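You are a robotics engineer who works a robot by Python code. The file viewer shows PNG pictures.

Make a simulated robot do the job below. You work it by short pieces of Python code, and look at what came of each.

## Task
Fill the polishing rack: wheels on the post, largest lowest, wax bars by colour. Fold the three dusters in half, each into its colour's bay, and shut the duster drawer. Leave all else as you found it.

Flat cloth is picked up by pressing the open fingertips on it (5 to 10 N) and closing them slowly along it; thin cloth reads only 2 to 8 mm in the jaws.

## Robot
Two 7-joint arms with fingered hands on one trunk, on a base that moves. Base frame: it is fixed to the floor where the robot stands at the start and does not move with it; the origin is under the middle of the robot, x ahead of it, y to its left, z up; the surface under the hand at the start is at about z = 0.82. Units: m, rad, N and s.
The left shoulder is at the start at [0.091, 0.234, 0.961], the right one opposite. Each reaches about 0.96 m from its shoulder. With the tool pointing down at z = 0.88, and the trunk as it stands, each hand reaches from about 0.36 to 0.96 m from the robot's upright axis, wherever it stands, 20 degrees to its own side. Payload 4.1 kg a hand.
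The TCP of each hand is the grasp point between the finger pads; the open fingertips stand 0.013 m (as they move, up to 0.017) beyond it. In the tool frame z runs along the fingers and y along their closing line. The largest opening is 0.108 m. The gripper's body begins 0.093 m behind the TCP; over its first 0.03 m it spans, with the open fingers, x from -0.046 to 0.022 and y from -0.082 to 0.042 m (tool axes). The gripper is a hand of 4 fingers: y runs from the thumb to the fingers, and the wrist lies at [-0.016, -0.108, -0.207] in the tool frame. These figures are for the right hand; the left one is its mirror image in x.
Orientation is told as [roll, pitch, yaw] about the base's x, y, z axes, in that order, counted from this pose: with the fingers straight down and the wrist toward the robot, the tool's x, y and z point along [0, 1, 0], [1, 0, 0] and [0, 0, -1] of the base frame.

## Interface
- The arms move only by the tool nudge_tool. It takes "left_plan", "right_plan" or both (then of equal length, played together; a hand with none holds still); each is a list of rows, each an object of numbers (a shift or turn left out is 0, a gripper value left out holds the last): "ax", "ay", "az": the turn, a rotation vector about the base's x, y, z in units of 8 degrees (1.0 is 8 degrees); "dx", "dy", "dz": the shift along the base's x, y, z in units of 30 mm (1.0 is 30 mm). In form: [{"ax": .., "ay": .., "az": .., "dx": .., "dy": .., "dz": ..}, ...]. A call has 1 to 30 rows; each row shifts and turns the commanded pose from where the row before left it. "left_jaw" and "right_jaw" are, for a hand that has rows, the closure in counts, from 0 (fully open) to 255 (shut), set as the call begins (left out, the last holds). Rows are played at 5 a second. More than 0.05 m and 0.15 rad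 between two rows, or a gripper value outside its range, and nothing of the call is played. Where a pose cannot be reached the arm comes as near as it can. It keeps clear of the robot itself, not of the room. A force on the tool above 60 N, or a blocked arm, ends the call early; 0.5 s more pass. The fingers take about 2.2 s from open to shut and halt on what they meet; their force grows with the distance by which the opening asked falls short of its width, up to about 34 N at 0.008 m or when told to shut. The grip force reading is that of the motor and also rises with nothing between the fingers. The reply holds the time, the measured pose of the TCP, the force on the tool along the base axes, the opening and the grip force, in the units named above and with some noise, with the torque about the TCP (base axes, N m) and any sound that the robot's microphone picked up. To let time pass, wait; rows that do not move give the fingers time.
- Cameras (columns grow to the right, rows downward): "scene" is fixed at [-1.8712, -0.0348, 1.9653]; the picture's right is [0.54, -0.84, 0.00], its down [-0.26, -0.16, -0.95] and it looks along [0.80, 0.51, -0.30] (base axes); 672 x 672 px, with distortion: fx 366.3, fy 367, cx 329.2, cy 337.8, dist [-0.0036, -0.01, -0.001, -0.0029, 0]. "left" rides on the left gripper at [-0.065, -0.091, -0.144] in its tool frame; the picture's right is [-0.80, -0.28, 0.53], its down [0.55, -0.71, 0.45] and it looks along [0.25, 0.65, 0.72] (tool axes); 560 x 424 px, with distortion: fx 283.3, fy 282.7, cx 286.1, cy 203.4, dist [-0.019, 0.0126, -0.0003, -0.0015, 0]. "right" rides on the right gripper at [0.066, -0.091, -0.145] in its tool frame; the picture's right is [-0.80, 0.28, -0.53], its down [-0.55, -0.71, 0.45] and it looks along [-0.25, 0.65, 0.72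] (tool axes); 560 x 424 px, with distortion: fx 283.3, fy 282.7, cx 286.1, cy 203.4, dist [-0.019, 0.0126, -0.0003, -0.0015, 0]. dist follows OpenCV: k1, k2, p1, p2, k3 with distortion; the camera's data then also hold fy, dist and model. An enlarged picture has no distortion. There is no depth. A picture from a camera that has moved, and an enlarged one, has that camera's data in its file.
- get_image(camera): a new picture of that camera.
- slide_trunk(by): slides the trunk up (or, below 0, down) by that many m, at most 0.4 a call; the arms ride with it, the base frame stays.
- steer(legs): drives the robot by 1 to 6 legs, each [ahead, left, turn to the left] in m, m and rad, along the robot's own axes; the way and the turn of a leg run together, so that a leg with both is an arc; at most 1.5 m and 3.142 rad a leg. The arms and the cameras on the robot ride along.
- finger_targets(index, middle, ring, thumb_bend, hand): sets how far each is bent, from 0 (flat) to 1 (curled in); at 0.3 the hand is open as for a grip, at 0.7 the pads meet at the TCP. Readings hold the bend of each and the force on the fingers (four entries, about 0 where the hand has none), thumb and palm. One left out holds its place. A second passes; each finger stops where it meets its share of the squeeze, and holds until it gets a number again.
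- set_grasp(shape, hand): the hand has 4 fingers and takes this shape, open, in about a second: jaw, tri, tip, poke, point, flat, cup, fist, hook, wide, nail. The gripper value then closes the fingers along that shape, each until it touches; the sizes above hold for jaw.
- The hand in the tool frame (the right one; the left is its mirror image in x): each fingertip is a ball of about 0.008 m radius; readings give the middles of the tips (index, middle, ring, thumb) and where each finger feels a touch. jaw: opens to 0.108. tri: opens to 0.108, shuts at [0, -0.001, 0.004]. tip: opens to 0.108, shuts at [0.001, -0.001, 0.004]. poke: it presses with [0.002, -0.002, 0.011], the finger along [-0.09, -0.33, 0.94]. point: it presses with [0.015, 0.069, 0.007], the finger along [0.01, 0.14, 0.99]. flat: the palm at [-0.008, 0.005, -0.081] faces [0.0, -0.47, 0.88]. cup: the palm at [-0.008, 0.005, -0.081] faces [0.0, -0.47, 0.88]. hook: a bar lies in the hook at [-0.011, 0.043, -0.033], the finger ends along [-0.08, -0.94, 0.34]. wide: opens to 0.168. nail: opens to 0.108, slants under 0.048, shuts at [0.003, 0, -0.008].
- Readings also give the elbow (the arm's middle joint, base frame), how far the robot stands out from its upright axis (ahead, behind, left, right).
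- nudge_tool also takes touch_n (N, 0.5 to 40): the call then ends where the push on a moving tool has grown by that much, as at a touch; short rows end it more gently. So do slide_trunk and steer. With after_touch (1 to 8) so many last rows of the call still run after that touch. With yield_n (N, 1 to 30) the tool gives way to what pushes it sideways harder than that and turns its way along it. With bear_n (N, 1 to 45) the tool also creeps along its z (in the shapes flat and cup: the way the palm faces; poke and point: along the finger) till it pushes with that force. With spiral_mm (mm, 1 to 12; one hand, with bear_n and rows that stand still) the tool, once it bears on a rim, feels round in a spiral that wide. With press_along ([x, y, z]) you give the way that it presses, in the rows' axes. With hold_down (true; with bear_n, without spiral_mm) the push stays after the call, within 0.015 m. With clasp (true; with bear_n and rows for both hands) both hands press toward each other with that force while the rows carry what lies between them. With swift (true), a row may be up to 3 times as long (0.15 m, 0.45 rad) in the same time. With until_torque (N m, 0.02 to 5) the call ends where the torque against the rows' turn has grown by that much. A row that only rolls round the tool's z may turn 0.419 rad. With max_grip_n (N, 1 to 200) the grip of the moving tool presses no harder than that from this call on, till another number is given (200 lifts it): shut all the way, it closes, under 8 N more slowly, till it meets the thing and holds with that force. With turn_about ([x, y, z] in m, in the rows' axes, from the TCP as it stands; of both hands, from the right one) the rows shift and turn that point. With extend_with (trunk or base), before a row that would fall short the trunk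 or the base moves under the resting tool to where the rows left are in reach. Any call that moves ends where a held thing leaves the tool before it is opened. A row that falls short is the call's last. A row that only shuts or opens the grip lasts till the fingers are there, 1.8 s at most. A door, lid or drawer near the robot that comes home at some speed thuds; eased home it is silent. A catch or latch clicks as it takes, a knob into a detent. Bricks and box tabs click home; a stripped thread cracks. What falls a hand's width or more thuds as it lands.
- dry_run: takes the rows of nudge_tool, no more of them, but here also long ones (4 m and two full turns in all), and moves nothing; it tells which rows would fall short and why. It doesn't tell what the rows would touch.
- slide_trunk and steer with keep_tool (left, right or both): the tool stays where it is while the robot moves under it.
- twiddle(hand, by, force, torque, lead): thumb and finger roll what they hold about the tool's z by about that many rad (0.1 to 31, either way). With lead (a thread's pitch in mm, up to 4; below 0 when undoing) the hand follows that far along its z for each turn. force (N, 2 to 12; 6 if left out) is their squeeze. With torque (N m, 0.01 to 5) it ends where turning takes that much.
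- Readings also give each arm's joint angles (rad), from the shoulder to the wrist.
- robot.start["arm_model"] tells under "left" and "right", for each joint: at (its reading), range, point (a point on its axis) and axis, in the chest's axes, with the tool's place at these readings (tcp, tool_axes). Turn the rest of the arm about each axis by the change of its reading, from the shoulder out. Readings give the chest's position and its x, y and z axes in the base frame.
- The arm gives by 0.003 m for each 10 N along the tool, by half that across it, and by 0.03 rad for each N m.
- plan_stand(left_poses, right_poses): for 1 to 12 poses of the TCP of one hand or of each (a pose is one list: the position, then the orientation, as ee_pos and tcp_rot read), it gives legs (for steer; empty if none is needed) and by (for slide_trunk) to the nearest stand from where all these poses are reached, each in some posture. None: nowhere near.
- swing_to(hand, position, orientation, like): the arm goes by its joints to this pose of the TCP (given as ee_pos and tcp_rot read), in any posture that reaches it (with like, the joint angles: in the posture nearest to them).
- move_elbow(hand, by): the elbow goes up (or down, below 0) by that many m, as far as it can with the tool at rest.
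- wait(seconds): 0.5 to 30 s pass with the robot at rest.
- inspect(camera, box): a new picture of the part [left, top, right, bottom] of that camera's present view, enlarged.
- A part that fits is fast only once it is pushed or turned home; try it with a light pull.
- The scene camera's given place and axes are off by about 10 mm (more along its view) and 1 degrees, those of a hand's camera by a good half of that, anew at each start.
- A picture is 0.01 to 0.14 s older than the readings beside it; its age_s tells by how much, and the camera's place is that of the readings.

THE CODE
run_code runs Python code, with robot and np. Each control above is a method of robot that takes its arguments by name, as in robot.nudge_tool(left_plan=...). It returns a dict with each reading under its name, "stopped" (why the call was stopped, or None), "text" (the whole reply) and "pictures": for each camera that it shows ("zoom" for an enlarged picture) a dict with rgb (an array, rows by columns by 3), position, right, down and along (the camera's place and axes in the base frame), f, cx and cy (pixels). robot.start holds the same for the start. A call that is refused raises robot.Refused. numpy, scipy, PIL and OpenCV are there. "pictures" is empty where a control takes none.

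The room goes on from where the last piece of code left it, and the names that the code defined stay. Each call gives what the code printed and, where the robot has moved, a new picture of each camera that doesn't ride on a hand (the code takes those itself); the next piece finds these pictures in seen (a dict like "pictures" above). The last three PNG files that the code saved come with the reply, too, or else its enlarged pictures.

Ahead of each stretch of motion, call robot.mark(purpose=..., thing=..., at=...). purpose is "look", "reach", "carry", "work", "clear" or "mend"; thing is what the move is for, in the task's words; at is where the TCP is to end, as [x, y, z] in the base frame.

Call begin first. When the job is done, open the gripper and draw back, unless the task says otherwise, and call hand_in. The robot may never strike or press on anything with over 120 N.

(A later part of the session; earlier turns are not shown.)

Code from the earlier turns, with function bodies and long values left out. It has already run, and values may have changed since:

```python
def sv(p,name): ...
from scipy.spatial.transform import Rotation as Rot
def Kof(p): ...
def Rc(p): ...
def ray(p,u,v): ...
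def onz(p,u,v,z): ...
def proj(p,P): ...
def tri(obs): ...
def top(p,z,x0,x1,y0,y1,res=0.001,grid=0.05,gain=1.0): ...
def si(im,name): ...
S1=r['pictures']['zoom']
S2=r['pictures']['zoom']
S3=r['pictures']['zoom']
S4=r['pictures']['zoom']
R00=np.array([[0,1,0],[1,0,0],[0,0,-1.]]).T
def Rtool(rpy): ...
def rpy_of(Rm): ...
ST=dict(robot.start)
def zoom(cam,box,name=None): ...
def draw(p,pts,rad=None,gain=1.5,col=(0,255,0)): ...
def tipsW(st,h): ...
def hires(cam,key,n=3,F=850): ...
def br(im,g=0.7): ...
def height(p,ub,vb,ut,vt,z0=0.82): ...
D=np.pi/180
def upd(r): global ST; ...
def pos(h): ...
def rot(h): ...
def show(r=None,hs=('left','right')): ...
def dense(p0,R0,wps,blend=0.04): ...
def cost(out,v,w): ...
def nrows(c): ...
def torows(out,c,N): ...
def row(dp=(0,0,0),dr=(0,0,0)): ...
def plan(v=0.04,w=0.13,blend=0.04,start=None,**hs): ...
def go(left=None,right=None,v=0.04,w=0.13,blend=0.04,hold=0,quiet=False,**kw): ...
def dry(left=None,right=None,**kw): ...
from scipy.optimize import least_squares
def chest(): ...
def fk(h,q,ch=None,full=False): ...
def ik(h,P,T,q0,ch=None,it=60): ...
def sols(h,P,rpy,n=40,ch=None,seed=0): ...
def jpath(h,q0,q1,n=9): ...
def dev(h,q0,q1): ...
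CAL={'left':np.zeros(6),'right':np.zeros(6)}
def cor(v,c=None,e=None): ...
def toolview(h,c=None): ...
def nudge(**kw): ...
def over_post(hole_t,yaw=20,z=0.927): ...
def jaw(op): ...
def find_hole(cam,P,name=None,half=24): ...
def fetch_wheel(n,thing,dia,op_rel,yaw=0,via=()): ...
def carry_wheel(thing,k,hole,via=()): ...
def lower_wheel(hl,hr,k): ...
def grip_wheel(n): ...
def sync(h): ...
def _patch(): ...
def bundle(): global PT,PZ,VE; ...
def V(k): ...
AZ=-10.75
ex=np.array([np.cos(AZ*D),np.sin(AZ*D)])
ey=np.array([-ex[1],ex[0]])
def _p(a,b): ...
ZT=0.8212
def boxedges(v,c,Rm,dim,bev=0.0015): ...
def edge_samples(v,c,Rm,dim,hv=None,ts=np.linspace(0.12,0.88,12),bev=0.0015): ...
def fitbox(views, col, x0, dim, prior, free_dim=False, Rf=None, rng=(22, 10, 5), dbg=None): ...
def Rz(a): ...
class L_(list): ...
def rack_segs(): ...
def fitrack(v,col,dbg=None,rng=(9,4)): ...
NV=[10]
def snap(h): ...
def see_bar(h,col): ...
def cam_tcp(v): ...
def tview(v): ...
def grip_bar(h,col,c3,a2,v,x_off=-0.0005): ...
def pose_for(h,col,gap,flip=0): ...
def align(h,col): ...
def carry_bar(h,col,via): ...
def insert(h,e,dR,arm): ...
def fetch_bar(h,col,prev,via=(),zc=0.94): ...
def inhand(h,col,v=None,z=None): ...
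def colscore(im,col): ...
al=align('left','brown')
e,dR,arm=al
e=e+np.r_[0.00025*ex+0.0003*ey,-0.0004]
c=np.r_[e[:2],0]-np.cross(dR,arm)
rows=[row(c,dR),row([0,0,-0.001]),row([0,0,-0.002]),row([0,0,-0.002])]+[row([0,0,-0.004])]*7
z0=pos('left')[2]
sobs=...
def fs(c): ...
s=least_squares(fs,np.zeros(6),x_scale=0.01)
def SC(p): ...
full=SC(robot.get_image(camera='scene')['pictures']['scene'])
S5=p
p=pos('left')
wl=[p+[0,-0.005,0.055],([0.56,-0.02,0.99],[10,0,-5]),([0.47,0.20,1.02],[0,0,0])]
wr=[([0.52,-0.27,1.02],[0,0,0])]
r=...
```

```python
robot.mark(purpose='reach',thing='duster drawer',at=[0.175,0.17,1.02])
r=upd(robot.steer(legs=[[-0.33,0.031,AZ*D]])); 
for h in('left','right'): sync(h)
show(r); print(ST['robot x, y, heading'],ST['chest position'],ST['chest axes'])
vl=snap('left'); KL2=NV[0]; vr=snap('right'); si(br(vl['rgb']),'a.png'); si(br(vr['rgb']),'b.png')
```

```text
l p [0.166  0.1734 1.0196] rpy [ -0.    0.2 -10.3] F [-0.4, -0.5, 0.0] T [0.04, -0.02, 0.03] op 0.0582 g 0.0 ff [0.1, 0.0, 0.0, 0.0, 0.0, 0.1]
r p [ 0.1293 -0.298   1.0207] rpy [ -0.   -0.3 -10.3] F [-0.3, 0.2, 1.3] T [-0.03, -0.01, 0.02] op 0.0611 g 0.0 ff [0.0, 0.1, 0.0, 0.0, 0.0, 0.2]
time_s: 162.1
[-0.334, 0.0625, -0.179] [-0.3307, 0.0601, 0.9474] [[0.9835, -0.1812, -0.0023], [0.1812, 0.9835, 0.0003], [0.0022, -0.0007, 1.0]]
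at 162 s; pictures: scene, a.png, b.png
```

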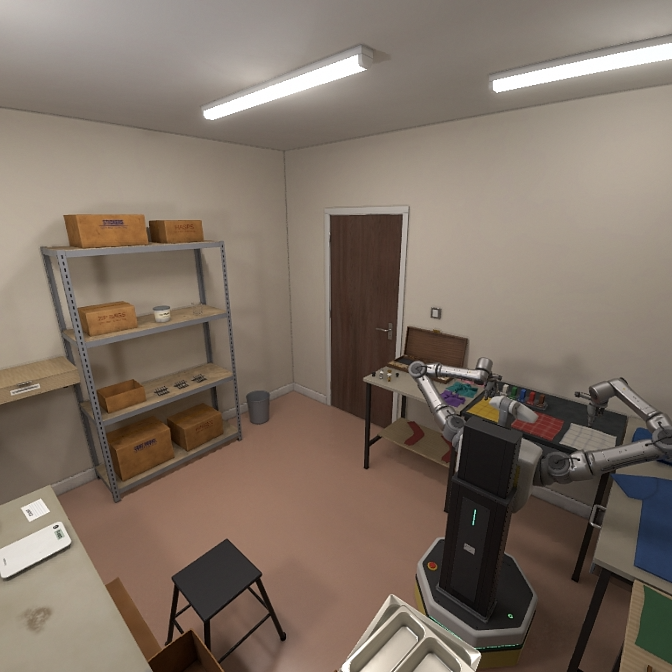

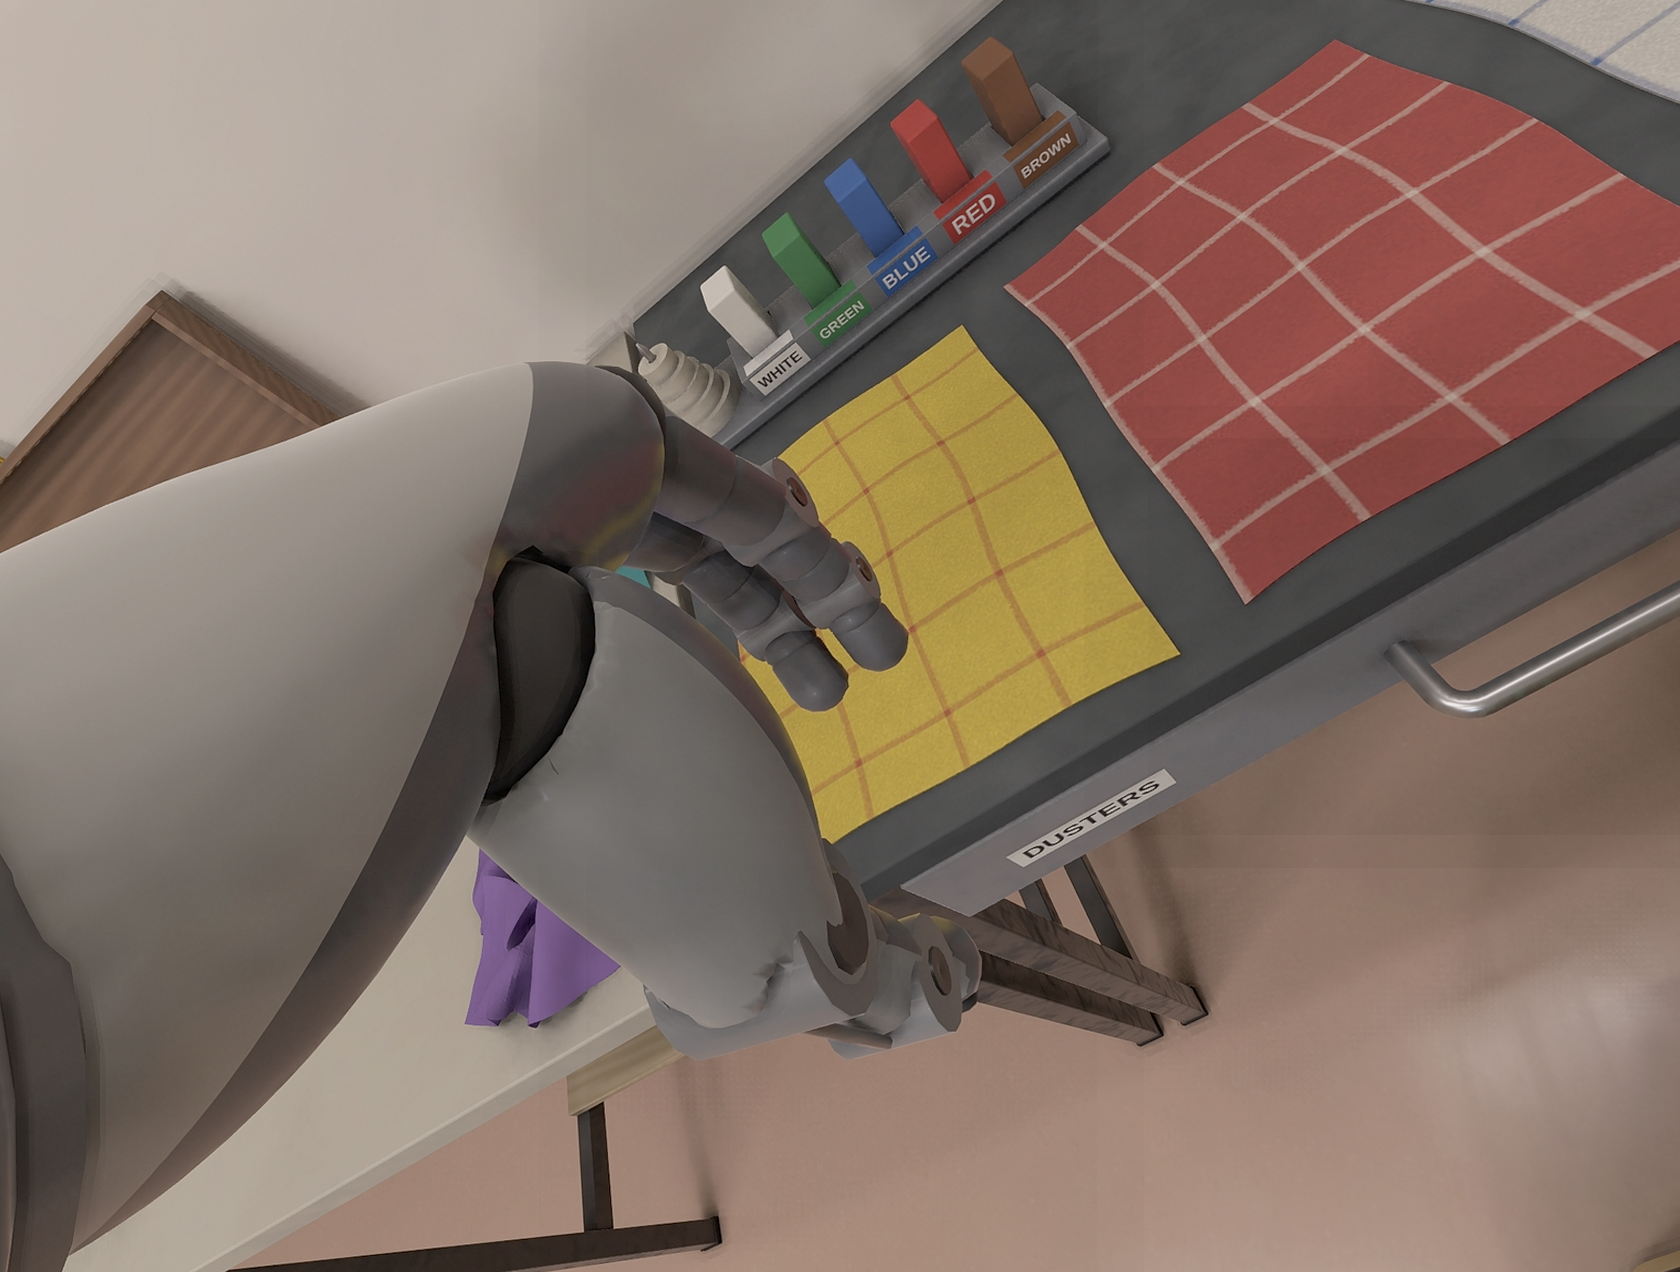

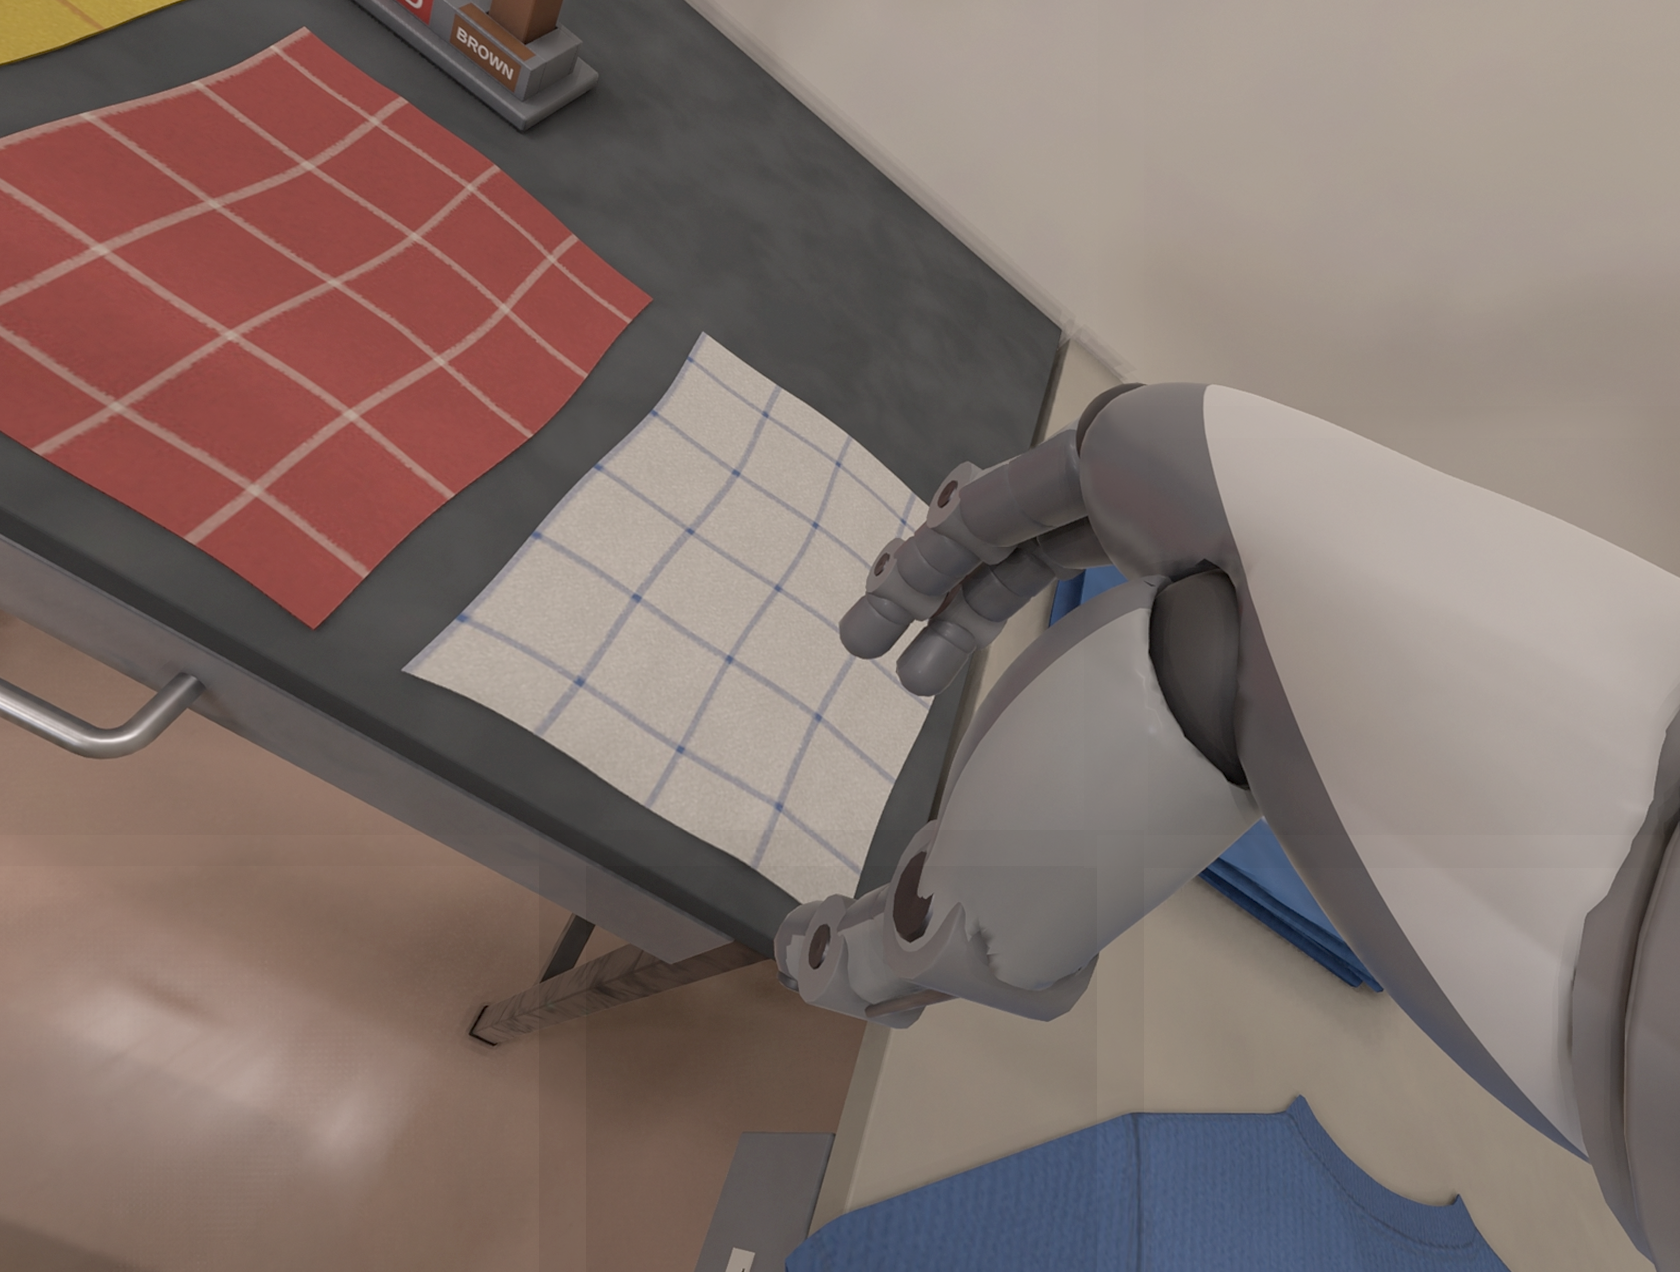

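```python
def W(a,b,z): return np.r_[a*ex+b*ey,z]
def Tb(P): P=np.asarray(P); return np.array([P[:2]@ex,P[:2]@ey,P[2]])
def tbview(v):
    Q=Rz(-AZ); o=dict(v); o.update(position=Q@np.array(v['position']),right=Q@np.array(v['right']),down=Q@np.array(v['down']),along=Q@np.array(v['along'])); return o
def topb(v,z,a0,a1,b0,b1,res=0.001,grid=0.05,gain=1.3): return top(tbview(v),z,a0,a1,b0,b1,res,grid,gain)
def ona(v,u,w,a):
    o,d=ray(tbview(v),u,w); return o+d*(a-o[0])/d[0]
ZC=0.8228
A=topb(vl,ZC,0.1,0.7,-0.45,0.45); B=topb(vr,ZC,0.1,0.7,-0.45,0.45)
M=A.copy(); M[:,470:]=B[:,470:]; si(M,'a.png')
print('red far-left',tri([(tbview(vl),1004,287),(tbview(vr),305,27)]),'far-right',tri([(tbview(vl),1336,40),(tbview(vr),653,299)]))
for n,v,uv in [('Y fr',vl,(963,325)),('Y nr',vl,(1180,654)),('R nl',vl,(1246,604)),('R nr',vr,(314,629)),('W nl',vr,(402,670)),('W fl',vr,(703,332))]: print(n,onz(tbview(v),*uv,ZC))
print('edge',onz(tbview(vl),1400,585,ZT),onz(tbview(vl),900,860,ZT),onz(tbview(vr),300,668,ZT),onz(tbview(vr),700,897,ZT))
# handle bar: two lines, one from each camera, along b
def line_b(pairs):
    Aa=[];bb=[]
    for v,u,w in pairs:
        o,d=ray(tbview(v),u,w); n=np.array([d[2],-d[0]]); n/=np.linalg.norm(n); Aa.append(n); bb.append(n@o[[0,2]])
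    print(np.array(Aa),bb)
line_b([(vl,1580,657),(vl,1670,608),(vr,10,700),(vr,70,733)])
for a in (0.205,0.215,0.225):
    print(a,'front corners',ona(vl,901,887,a),ona(vl,972,916,a),ona(vr,731,941,a),ona(vr,672,965,a),'mount',ona(vl,1398,652,a),ona(vr,194,682,a))
p=zoom('scene',[500,400,640,540],'b.png')
```

```text
red far-left (array([0.5096, 0.0928, 0.8261]), [0.0002, 0.0002]) far-right (array([ 0.5058, -0.127 ,  0.8249]), [0.0006, 0.0006])
Y fr [0.5084 0.1263 0.8228]
Y nr [0.2281 0.1333 0.8228]
R nl [0.2324 0.0994 0.8228]
R nr [ 0.2289 -0.12    0.8228]
W nl [ 0.2324 -0.1542  0.8228]
W fl [ 0.5131 -0.1604  0.8228]
edge [0.2058 0.0505 0.8212] [0.2116 0.2904 0.8212] [ 0.2138 -0.1258  0.8212] [ 0.2125 -0.3062  0.8212]
[[-0.9543 -0.299 ]
 [-0.9538 -0.3003]
 [-0.9772 -0.2122]
 [-0.9776 -0.2105]] [np.float64(-0.38918112370025126), np.float64(-0.39067028349980876), np.float64(-0.33032560131144606), np.float64(-0.3283377724877432)]
0.205 front corners [0.205  0.2994 0.8099] [0.205  0.2989 0.7346] [ 0.205  -0.3293  0.8143] [ 0.205  -0.3308  0.7434] mount [0.205  0.0567 0.7666] [ 0.205  -0.0914  0.7762]
0.215 front corners [0.215  0.3093 0.7879] [0.215  0.3087 0.708 ] [ 0.215  -0.34    0.7848] [ 0.215  -0.3415  0.7081] mount [0.215  0.0517 0.742 ] [ 0.215  -0.0825  0.7435]
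0.225 front corners [0.225  0.3192 0.7659] [0.225  0.3186 0.6815] [ 0.225  -0.3506  0.7553] [ 0.225  -0.3523  0.6728] mount [0.225  0.0467 0.7174] [ 0.225  -0.0736  0.7109]
at 162 s; pictures: a.png, b.png
```

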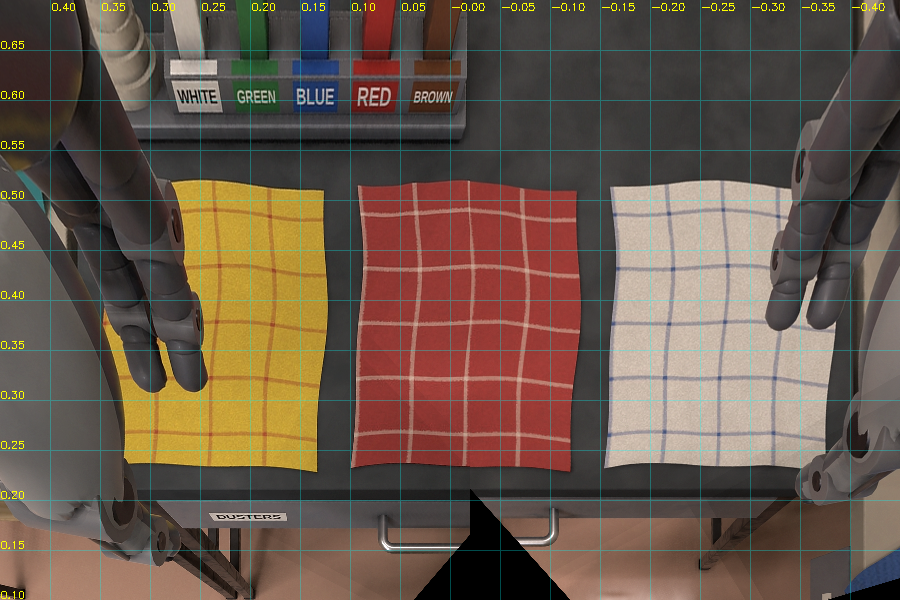

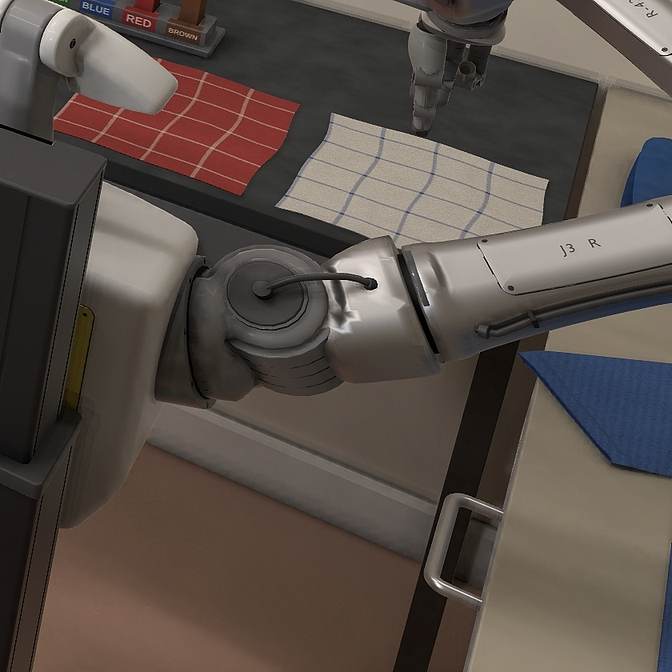

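```python
def O(roll=0,pitch=0,yaw=0): return Rz(AZ)@Rtool(np.array([roll,pitch,yaw])*D)
def base_tb(): x,y,hd=ST['robot x, y, heading']; return Tb([x,y,0])[:2],hd/D-AZ
print(base_tb(),Tb(pos('left')),Tb(pos('right')))
def dryrows(h,wps,tail=()):
    pl=plan(**{h:wps},v=0.07,w=0.25); n=len(pl[h+'_plan']); pl[h+'_plan']+=list(tail)
    r=robot.dry_run(**pl); print(h,n,r['text'].split('\n')[0][:330]); return r
for h in('right','left'):
  for pitch,roll in((-35,0),(-45,0),(-35,25),(-25,0)):
    for db in (0,0.15):
        s=1 if h=='right' else -1
        T=Rz(AZ)@Rot.from_euler('y',pitch*D).as_matrix()@Rot.from_euler('x',s*roll*D).as_matrix()@R00
        print(pitch,roll,db,end=' ')
        dryrows(h,[(W(0.14,-0.015-s*db,0.85),T),W(0.176,-0.015-s*db,0.743)],[row(W(-0.03,0,0))]*10)
```

```text
(array([-0.3398, -0.0009]), 0.4940554671582653) [0.1307 0.2013 1.0196] [ 0.1826 -0.2687  1.0207]
-35 0 0 right 8 right hand would fall short: row 13, 14, 15, 16, 17, 18 (row 13: the arm would meet the robot's body; short by 0.025 m and 0.0 rad; the last pose is in reach with the trunk moved by 0.15 m; with extend_with the robot looks for a place from which the rows are in reach)
-35 0 0.15 right 6 right hand would fall short: row 3, 4, 5, 6, 7, 8, 9, 10, 11, 12, 13, 14, 15, 16 (row 3: joint 4 at its end (1 is at the shoulder); short by 0.035 m and 0.105 rad; the last pose is in reach with the trunk moved by 0.15 m; with extend_with the robot looks for a place from which the rows are in reach)
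-45 0 0 right 8 right hand would fall short: row 10, 11, 12, 13, 14, 15, 16, 17, 18 (row 10: the arm would meet the robot's body; short by 0.005 m and 0.0 rad; the last pose is in reach with the trunk moved by 0.3 m; with extend_with the robot looks for a place from which the rows are in reach)
-45 0 0.15 right 7 right hand would fall short: row 3, 4, 5, 6, 7, 8, 9, 10, 11, 12, 13, 14, 15, 16, 17 (row 3: joint 4 at its end (1 is at the shoulder); short by 0.018 m and 0.07 rad; the last pose is in reach with the trunk moved by 0.1 m; with extend_with the robot looks for a place from which the rows are in reach)
-35 25 0 right 8 right hand would fall short: row 4, 5, 6, 7, 8, 9, 10, 11, 12, 13, 14, 15, 16, 17, 18 (row 4: joint 4 at its end (1 is at the shoulder); short by 0.008 m and 0.017 rad; the last pose is in reach with the trunk moved by 0.15 m; with extend_with the robot looks for a place from which the rows are in reach)
-35 25 0.15 right 7 right hand would fall short: row 4, 5, 6, 7, 8, 9, 10, 11, 12, 13, 14, 15, 16, 17 (row 4: joint 4 at its end (1 is at the shoulder); short by 0.037 m and 0.122 rad; the last pose is in reach with the trunk moved by 0.1 m; with extend_with the robot looks for a place from which the rows are in reach)
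-25 0 0 right 8 right hand would fall short: row 13, 14, 15, 16, 17, 18 (row 13: the arm would meet the robot's body; short by 0.005 m and 0.0 rad; the last pose is in reach with the trunk moved by 0.2 m; with extend_with the robot looks for a place from which the rows are in reach)
-25 0 0.15 right 6 right hand would fall short: row 3, 4, 5, 6, 7, 8, 9, 10, 11, 12, 13, 14, 15, 16 (row 3: joint 4 at its end (1 is at the shoulder); short by 0.006 m and 0.017 rad; the last pose is in reach with the trunk moved by 0.2 m; with extend_with the robot looks for a place from which the rows are in reach)
-35 0 0 left 7 left hand would fall short: row 2, 3, 4, 5, 6, 7, 8, 9, 10, 11, 12, 13, 14, 15, 16, 17 (row 2: joint 4, 6 at its end (1 is at the shoulder); short by 0.068 m and 0.14 rad; the last pose is in reach with the trunk moved by 0.15 m; with extend_with the robot looks for a place from which the rows are in reach)
-35 0 0.15 left 6 left hand would fall short: row 1, 2, 3, 4, 5, 6, 7, 8, 9, 10, 11, 12, 13, 14, 15, 16 (row 1: joint 4, 6 at its end (1 is at the shoulder); short by 0.009 m and 0.035 rad; the last pose is in reach with the trunk moved by 0.15 m; with extend_with the robot looks for a place from which the rows are in reach)
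-45 0 0 left 7 left hand would fall short: row 1, 2, 3, 4, 5, 6, 7, 8, 9, 10, 11, 12, 13, 14, 15, 16, 17 (row 1: joint 4 at its end (1 is at the shoulder); short by 0.008 m and 0.017 rad; the last pose is in reach with the trunk moved by 0.15 m; with extend_with the robot looks for a place from which the rows are in reach)
-45 0 0.15 left 7 left hand would fall short: row 1, 2, 3, 4, 5, 6, 7, 8, 9, 10, 11, 12, 13, 14, 15, 16, 17 (row 1: joint 4 at its end (1 is at the shoulder); short by 0.007 m and 0.035 rad; the last pose is in reach with the trunk moved by 0.1 m; with extend_with the robot looks for a place from which the rows are in reach)
-35 25 0 left 7 left hand would fall short: row 2, 3, 4, 5, 6, 7, 8, 9, 10, 11, 12, 13, 14, 15, 16, 17 (row 2: joint 4, 6 at its end (1 is at the shoulder); short by 0.069 m and 0.175 rad; the last pose is in reach with the trunk moved by 0.15 m; with extend_with the robot looks for a place from which the rows are in reach)
-35 25 0.15 left 7 left hand would fall short: row 1, 2, 3, 4, 5, 6, 7, 8, 9, 10, 11, 12, 13, 14, 15, 16, 17 (row 1: joint 4 at its end (1 is at the shoulder); short by 0.006 m and 0.017 rad; the last pose is in reach with the trunk moved by 0.1 m; with extend_with the robot looks for a place from which the rows are in reach)
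-25 0 0 left 7 left hand would fall short: row 2, 3, 4, 5, 6, 7, 8, 9, 10, 11, 12, 13, 14, 15, 16, 17 (row 2: joint 4, 6 at its end (1 is at the shoulder); short by 0.058 m and 0.087 rad; the last pose is in reach with the trunk moved by 0.2 m; with extend_with the robot looks for a place from which the rows are in reach)
-25 0 0.15 left 6 left hand would fall short: row 1, 2, 3, 4, 5, 6, 7, 8, 9, 10, 11, 12, 13, 14, 15, 16 (row 1: joint 4 at its end (1 is at the shoulder); short by 0.007 m and 0.017 rad; the last pose is in reach with the trunk moved by 0.2 m; with extend_with the robot looks for a place from which the rows are in reach)
at 162 s; pictures: scene
```

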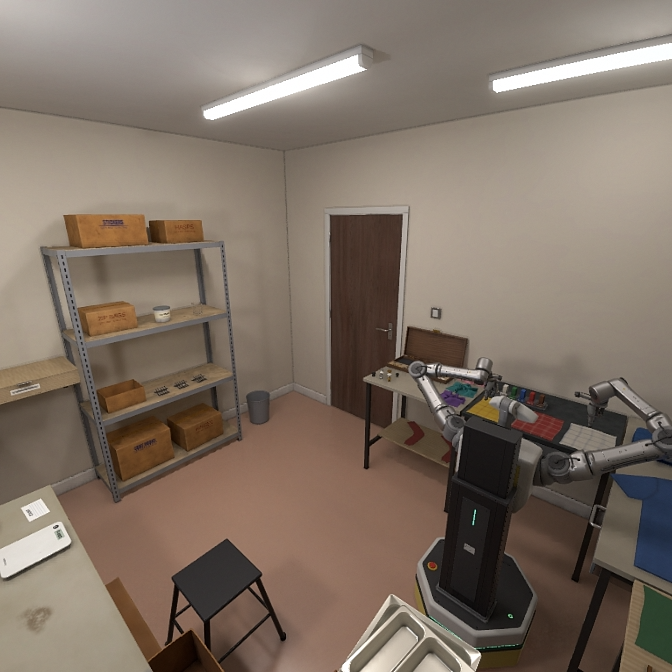

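```python
for dz in (0.2,0.27,0.34):
  for pitch in(-28,-36):
    print(dz,pitch,end=' ')
    dryrows('right',[(W(0.15,-0.04,0.85-dz),O(0,pitch,0)),W(0.176,-0.035,0.743-dz)],[row(W(-0.03,0,0))]*11)
```

```text
0.2 -28 right 10 right hand would fall short: row 16, 17, 18, 19, 20, 21 (row 16: the arm would meet the robot's body; short by 0.012 m and 0.0 rad; the last pose is in reach with the trunk moved by 0.4 m; with extend_with the robot looks for a place from which the rows are in reach)
0.2 -36 right 10 right hand would fall short: row 14, 15, 16, 17, 18, 19, 20, 21 (row 14: the arm would meet the robot's body; short by 0.004 m and 0.0 rad; no clear posture reaches the last pose from here; it does with the base 0.0 m ahead and 0.1 to the left; it does with the tool turned by [0.367, 0.314, 0.209] rad about the base axes; with e
0.27 -28 right 11 right hand would fall short: row 17, 18, 19, 20, 21, 22 (row 17: the arm would meet the robot's body; short by 0.004 m and 0.0 rad; the last pose is in reach with the trunk moved by 0.3 m; with extend_with the robot looks for a place from which the rows are in reach)
0.27 -36 right 11 right hand would fall short: row 16, 17, 18, 19, 20, 21, 22 (row 16: the arm would meet the robot's body; short by 0.027 m and 0.0 rad; no clear posture reaches the last pose from here; it does with the base 0.0 m ahead and 0.1 to the left; it does with the tool turned by [0.175, 0.157, 0.105] rad about the base axes; with exten
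0.34 -28 right 12 right hand would fall short: row 19, 20, 21, 22, 23 (row 19: the arm would meet the robot's body; short by 0.02 m and 0.0 rad; the last pose is in reach with the trunk moved by 0.25 m; with extend_with the robot looks for a place from which the rows are in reach)
0.34 -36 right 12 right hand would fall short: row 17, 18, 19, 20, 21, 22, 23 (row 17: joint 3, 6 at its end (1 is at the shoulder); short by 0.012 m and 0.017 rad; no clear posture reaches the last pose from here; it does with the base 0.0 m ahead and 0.1 to the left; it does with the tool turned by [0.052, 0.262, 0.0] rad about the base axes; w
at 162 s; pictures: scene
```

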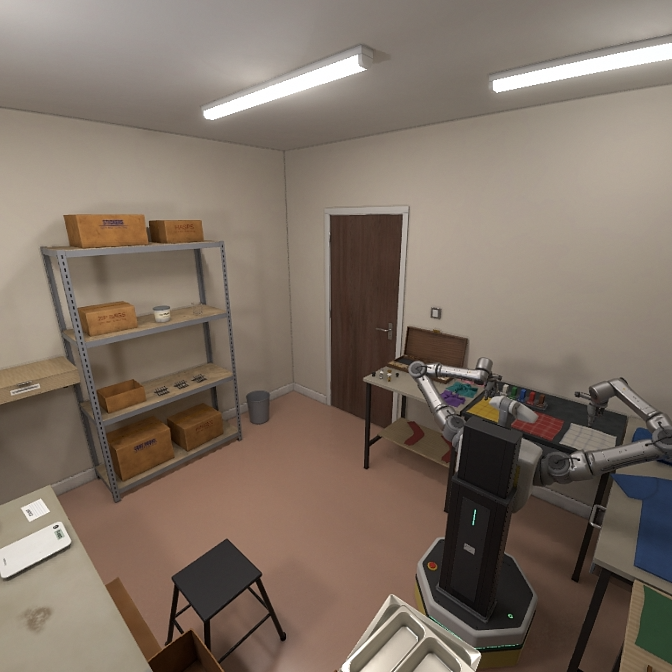

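```python
p=zoom('scene',[325,545,545,672],'a.png')
p=zoom('scene',[325,610,400,672],'b.png')
for z in (0,0.3,0.5,0.7,0.8,0.9):
    print(z,[Tb(onz(full,u,v,z))[:2].round(2) for u,v in [(391,594),(481,655),(341,670)]])
print('grey table',[Tb(onz(full,u,v,0.8))[:2].round(2) for u,v in [(50,486),(150,670)]])
```

```text
0 [array([-0.52,  0.36]), array([-0.48, -0.13]), array([-0.97,  0.33])]
0.3 [array([-0.72,  0.25]), array([-0.69, -0.17]), array([-1.1 ,  0.22])]
0.5 [array([-0.85,  0.17]), array([-0.83, -0.19]), array([-1.19,  0.15])]
0.7 [array([-0.98,  0.1 ]), array([-0.97, -0.22]), array([-1.28,  0.07])]
0.8 [array([-1.05,  0.06]), array([-1.03, -0.23]), array([-1.32,  0.04])]
0.9 [array([-1.12,  0.02]), array([-1.1 , -0.24]), array([-1.37,  0.  ])]
grey table [array([-1.67,  1.49]), array([-1.67,  0.42])]
at 162 s; pictures: a.png, b.png
```

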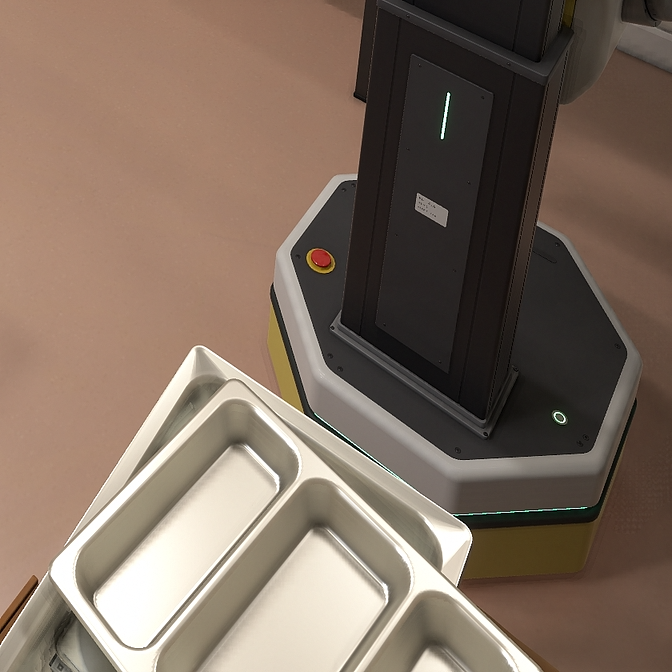

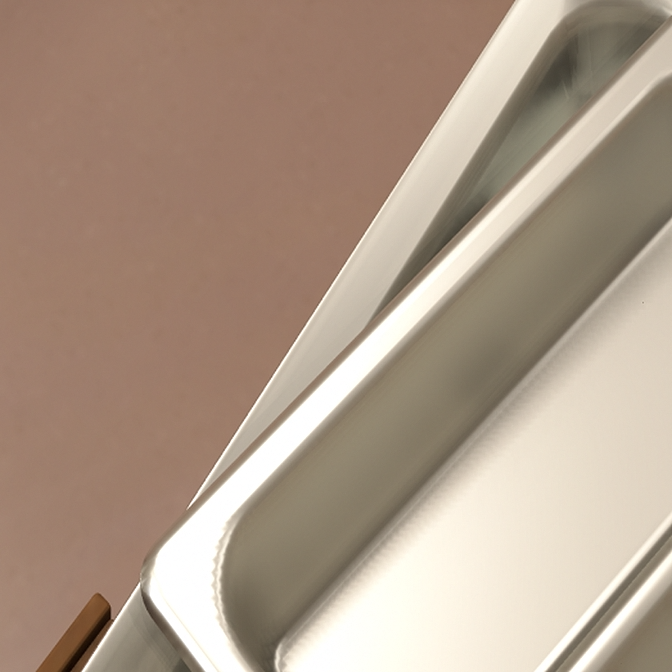

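```python
HB=np.array([0.176,-0.025,0.743]); TH=O(0,-38,0)
robot.mark(purpose='reach',thing='duster drawer handle',at=W(*HB).tolist())
r=upd(robot.steer(legs=[[-0.19,0.0,-0.4*D]])); 
for h in('left','right'): sync(h)
print(r['stopped'],base_tb())
pre=W(*HB)-0.06*TH[:,2]
r=dryrows('right',[(pre,TH),W(*HB)],[row(W(-0.03,0,0))]*11)
r=go(right=[(pre,TH)],right_jaw=jaw(0.031)); print(ST['right_joint angles'])
vr2=snap('right'); si(draw(vr2,[W(0.176,b,0.743) for b in np.arange(-0.08,0.06,0.02)]),'a.png')
```

```text
None (array([-0.5223, -0.0028]), -0.02160654845947718)
right 8 right hand would fall short: row 18, 19 (row 18: the arm would meet the robot's body; short by 0.01 m and 0.0 rad; the last pose is in reach with the trunk moved by 0.15 m; with extend_with the robot looks for a place from which the rows are in reach)
r p [ 0.1331 -0.0513  0.7889] rpy [  0.1 -38.  -10.8] F [-0.4, 0.0, 0.1] T [0.02, 0.0, -0.01] op 0.0338 g 0.0 ff [0.0, 0.0, 0.0, 0.0, 0.0, 0.1]
time_s: 167.3 | right joints allow a turn about the tool's z of: [5.585, -2.443]
[1.841, 0.66, -1.758, 2.026, -2.714, 1.499, -1.082]
at 167 s; pictures: scene, a.png
```

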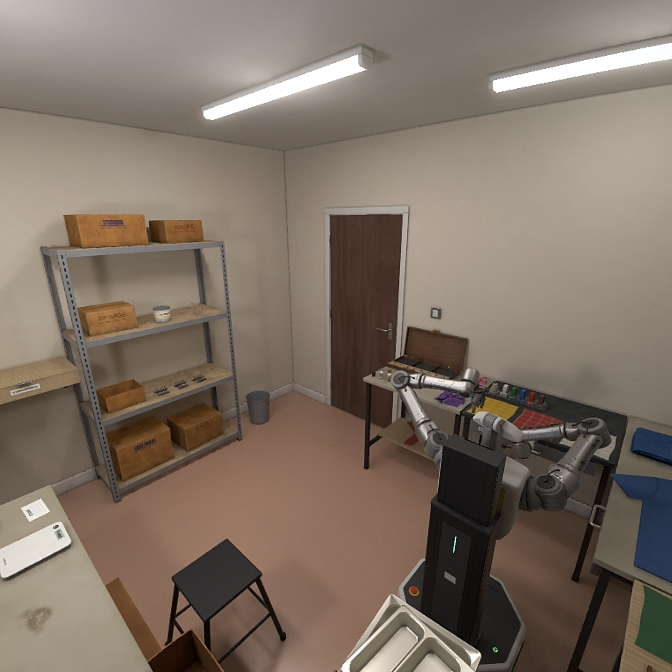

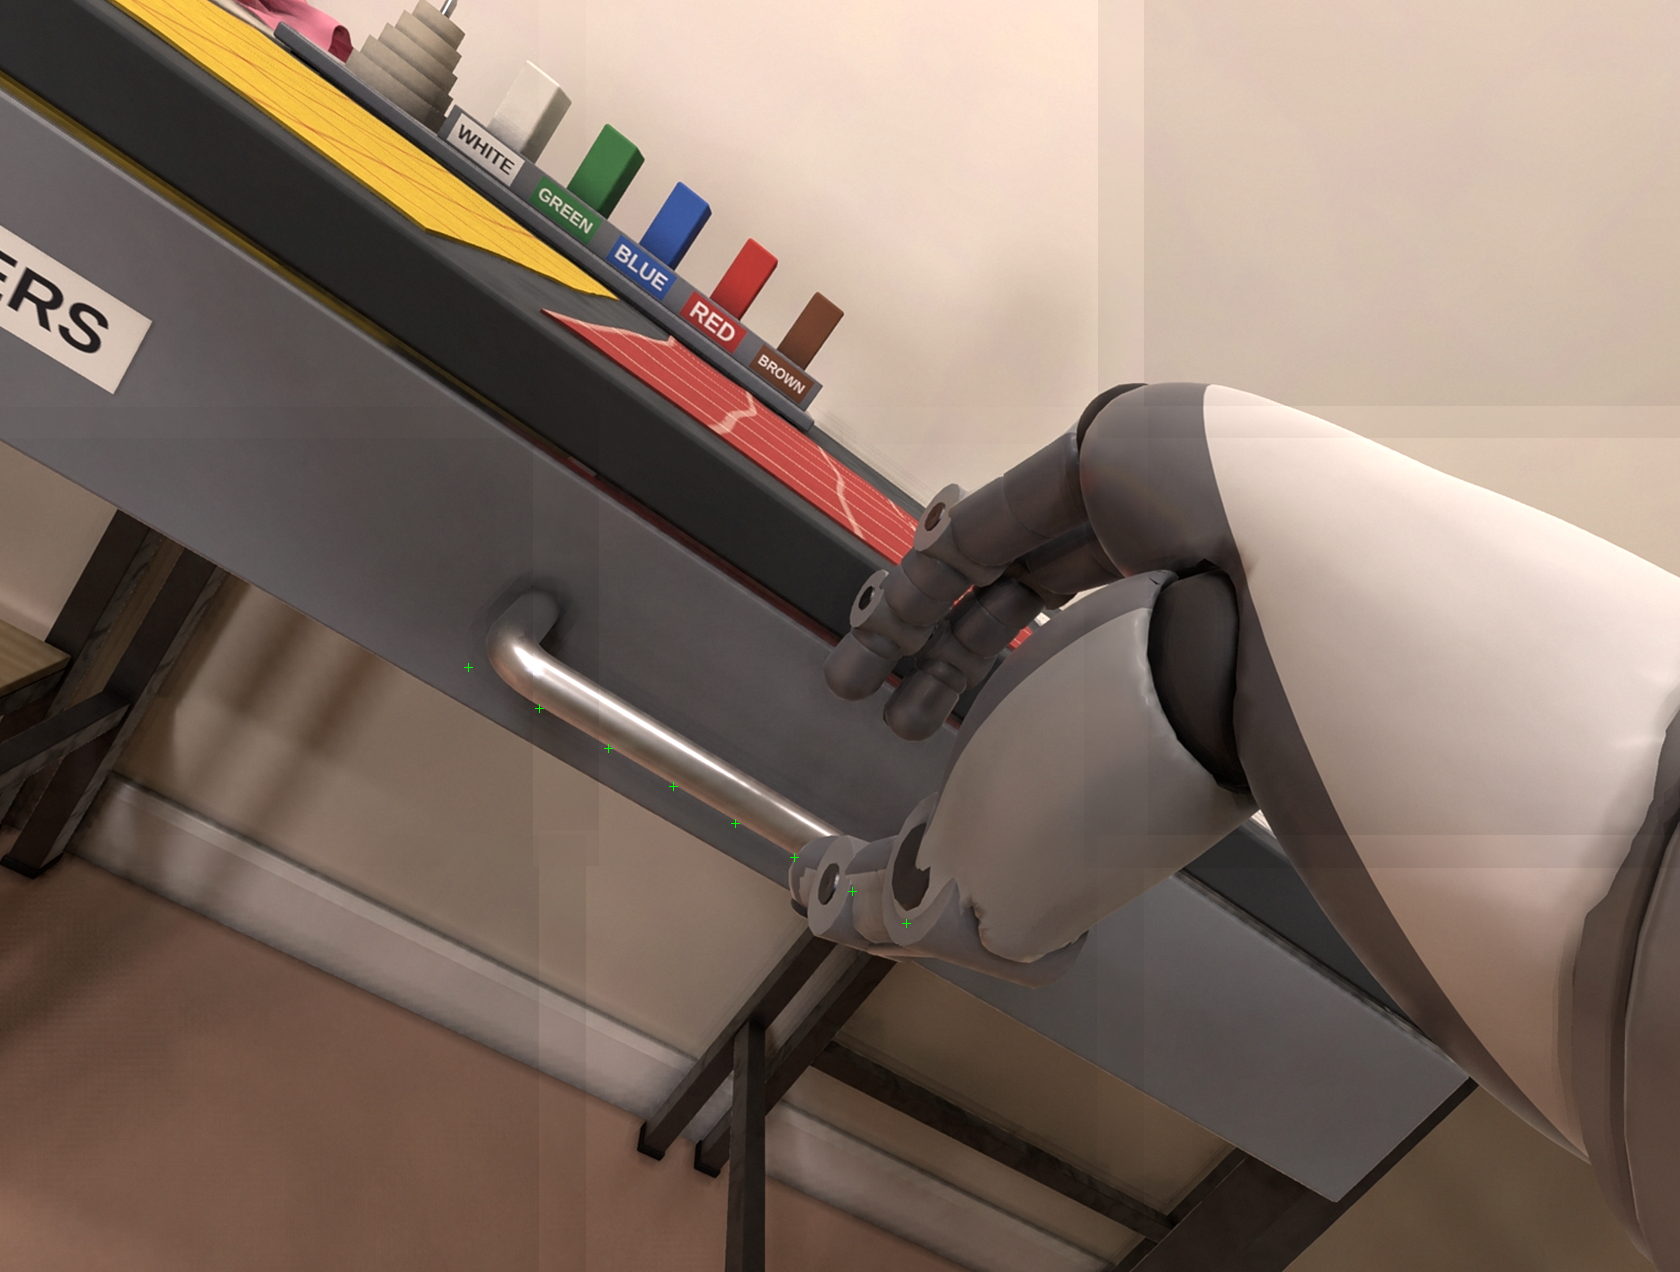

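```python
def line_b(pairs):
    Aa=[];bb=[]
    for v,u,w in pairs:
        o,d=ray(tbview(v),u,w); n=np.array([d[2],-d[0]]); n/=np.linalg.norm(n); Aa.append(n); bb.append(n@o[[0,2]])
    x=np.linalg.lstsq(np.array(Aa),np.array(bb),rcond=None)[0]; return x,np.array(Aa)@x-bb
print('bar',line_b([(vl,1580,657),(vl,1670,608),(vr,10,700),(vr,70,733),(vr2,600,713),(vr2,700,772),(vr2,790,826)]))
print('corner RB',tri([(tbview(vr),672,965),(tbview(vr2),1336,1201)]),'RT',tri([(tbview(vr),731,941),(tbview(vr2),1471,1076)]))
print('mount L',tri([(tbview(vl),1398,652),(tbview(vr2),537,610)]))
print('label',tri([(tbview(vl),1165,769),(tbview(vr2),153,320)]),tri([(tbview(vl),1177,783),(tbview(vr2),114,393)]))
print('cloth corners',tri([(tbview(vl),1246,604),(tbview(vr2),541,310)]),tri([(tbview(vl),1180,654),(tbview(vr2),426,230)]))
vl3=snap('left'); si(br(vl3['rgb']),'a.png')
```

```text
bar (array([0.1736, 0.7515]), array([-0.0012, -0.0006,  0.0012,  0.0004,  0.    ,  0.0001,  0.    ]))
corner RB (array([ 0.2133, -0.3399,  0.7136]), [0.0001, 0.0001]) RT (array([ 0.2122, -0.3382,  0.7908]), [0.0009, 0.0009])
mount L (array([0.2109, 0.0546, 0.7515]), [0.001, 0.001])
label (array([0.2111, 0.1697, 0.7634]), [0.0011, 0.0011]) (array([0.2112, 0.1699, 0.7413]), [0.001, 0.001])
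cloth corners (array([0.2334, 0.1004, 0.8202]), [0.0013, 0.0013]) (array([0.2291, 0.1343, 0.8199]), [0.0011, 0.0011])
at 167 s; pictures: a.png
```

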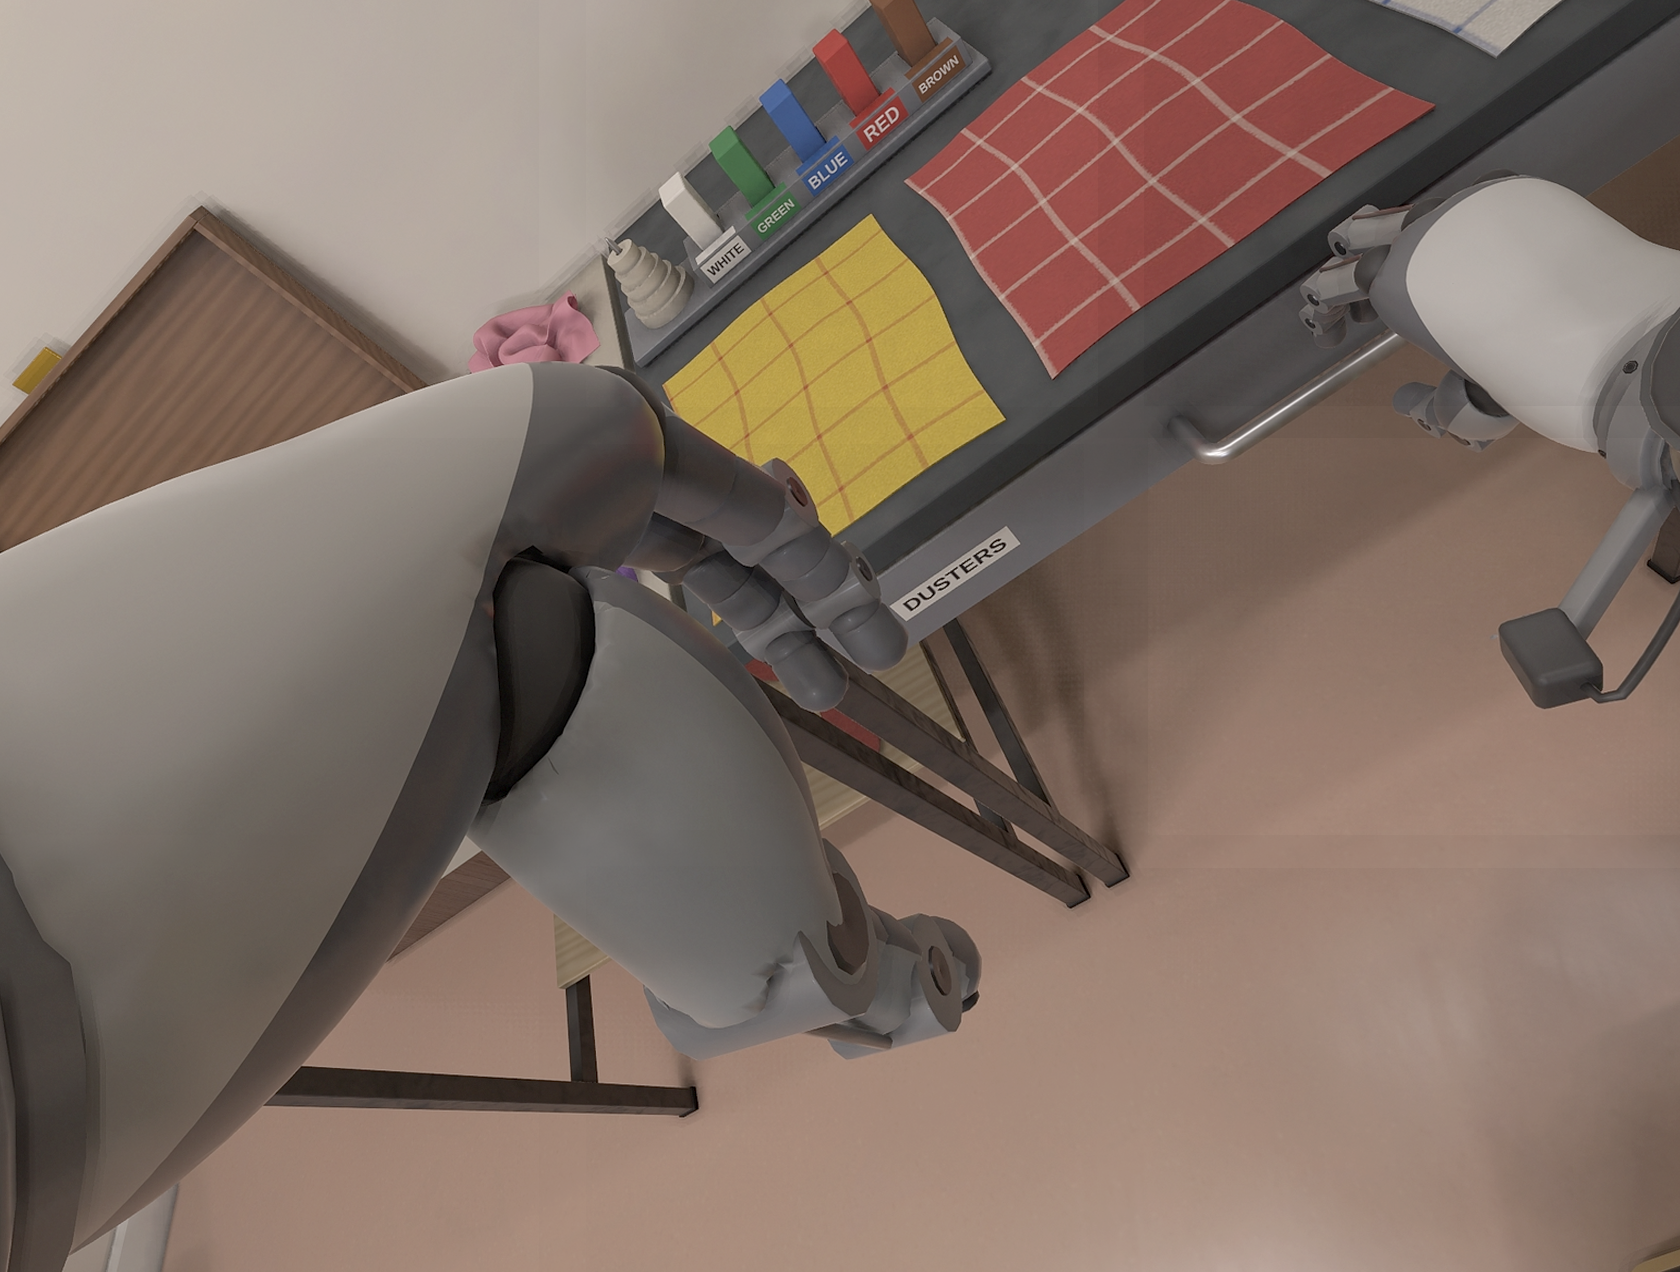

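```python
for z in (0.77,0.70): print(z,onz(tbview(vr),834,1133,z),onz(tbview(vr),743,1133,z))
print('right table edge',onz(tbview(vr),884,1040,0.8),onz(tbview(vr),845,1210,0.8))
for z in (0.72,0.75): print('its handle',Tb(onz(SC(S5),497,305,z)),Tb(onz(SC(S5),491,338,z)))
HB=np.array([0.1736,-0.025,0.7515]); G=W(*HB)+0.002*TH[:,2]
r=go(right=[G+[0,0,0]],v=0.02)
r=nudge(right_plan=[row()],right_jaw=255,max_grip_n=200); show(r,['right']); print(ST['right_fingertips'])
zoom('right',[200,170,380,305],'a.png'); zoom('left',[380,40,560,175],'b.png')
```

```text
0.77 [ 0.1654 -0.4296  0.77  ] [ 0.1491 -0.3849  0.77  ]
0.7 [ 0.1797 -0.4694  0.7   ] [ 0.1606 -0.417   0.7   ]
right table edge [ 0.204  -0.4251  0.8   ] [ 0.1352 -0.4277  0.8   ]
its handle [-0.0341 -0.3696  0.72  ] [-0.1643 -0.3756  0.72  ]
its handle [-0.0777 -0.3698  0.75  ] [-0.2047 -0.3757  0.75  ]
r p [ 0.1665 -0.0578  0.7523] rpy [  0.1 -38.  -10.7] F [0.3, -0.5, -0.7] T [0.01, 0.01, -0.01] op 0.0338 g 0.1 ff [0.0, 0.0, 0.0, 0.0, 0.0, 0.1]
time_s: 168.7 | right joints allow a turn about the tool's z of: [5.585, -0.349]
r p [ 0.1677 -0.0586  0.7476] rpy [  0.  -37.8 -10.7] F [3.3, -2.0, -0.4] T [0.02, 0.04, 0.03] op 0.0067 g 33.9 ff [9.0, 9.9, 0.1, 0.0, 18.8, 0.0]
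time_s: 170.4 | right joints allow a turn about the tool's z of: [5.585, -0.349]
[[0.0098, 0.007, 0.0023], [-0.0076, 0.0069, 0.003], [-0.0262, -0.0086, -0.0624], [0.0008, -0.0099, 0.0017]]
at 171 s; pictures: scene, a.png, b.png
```

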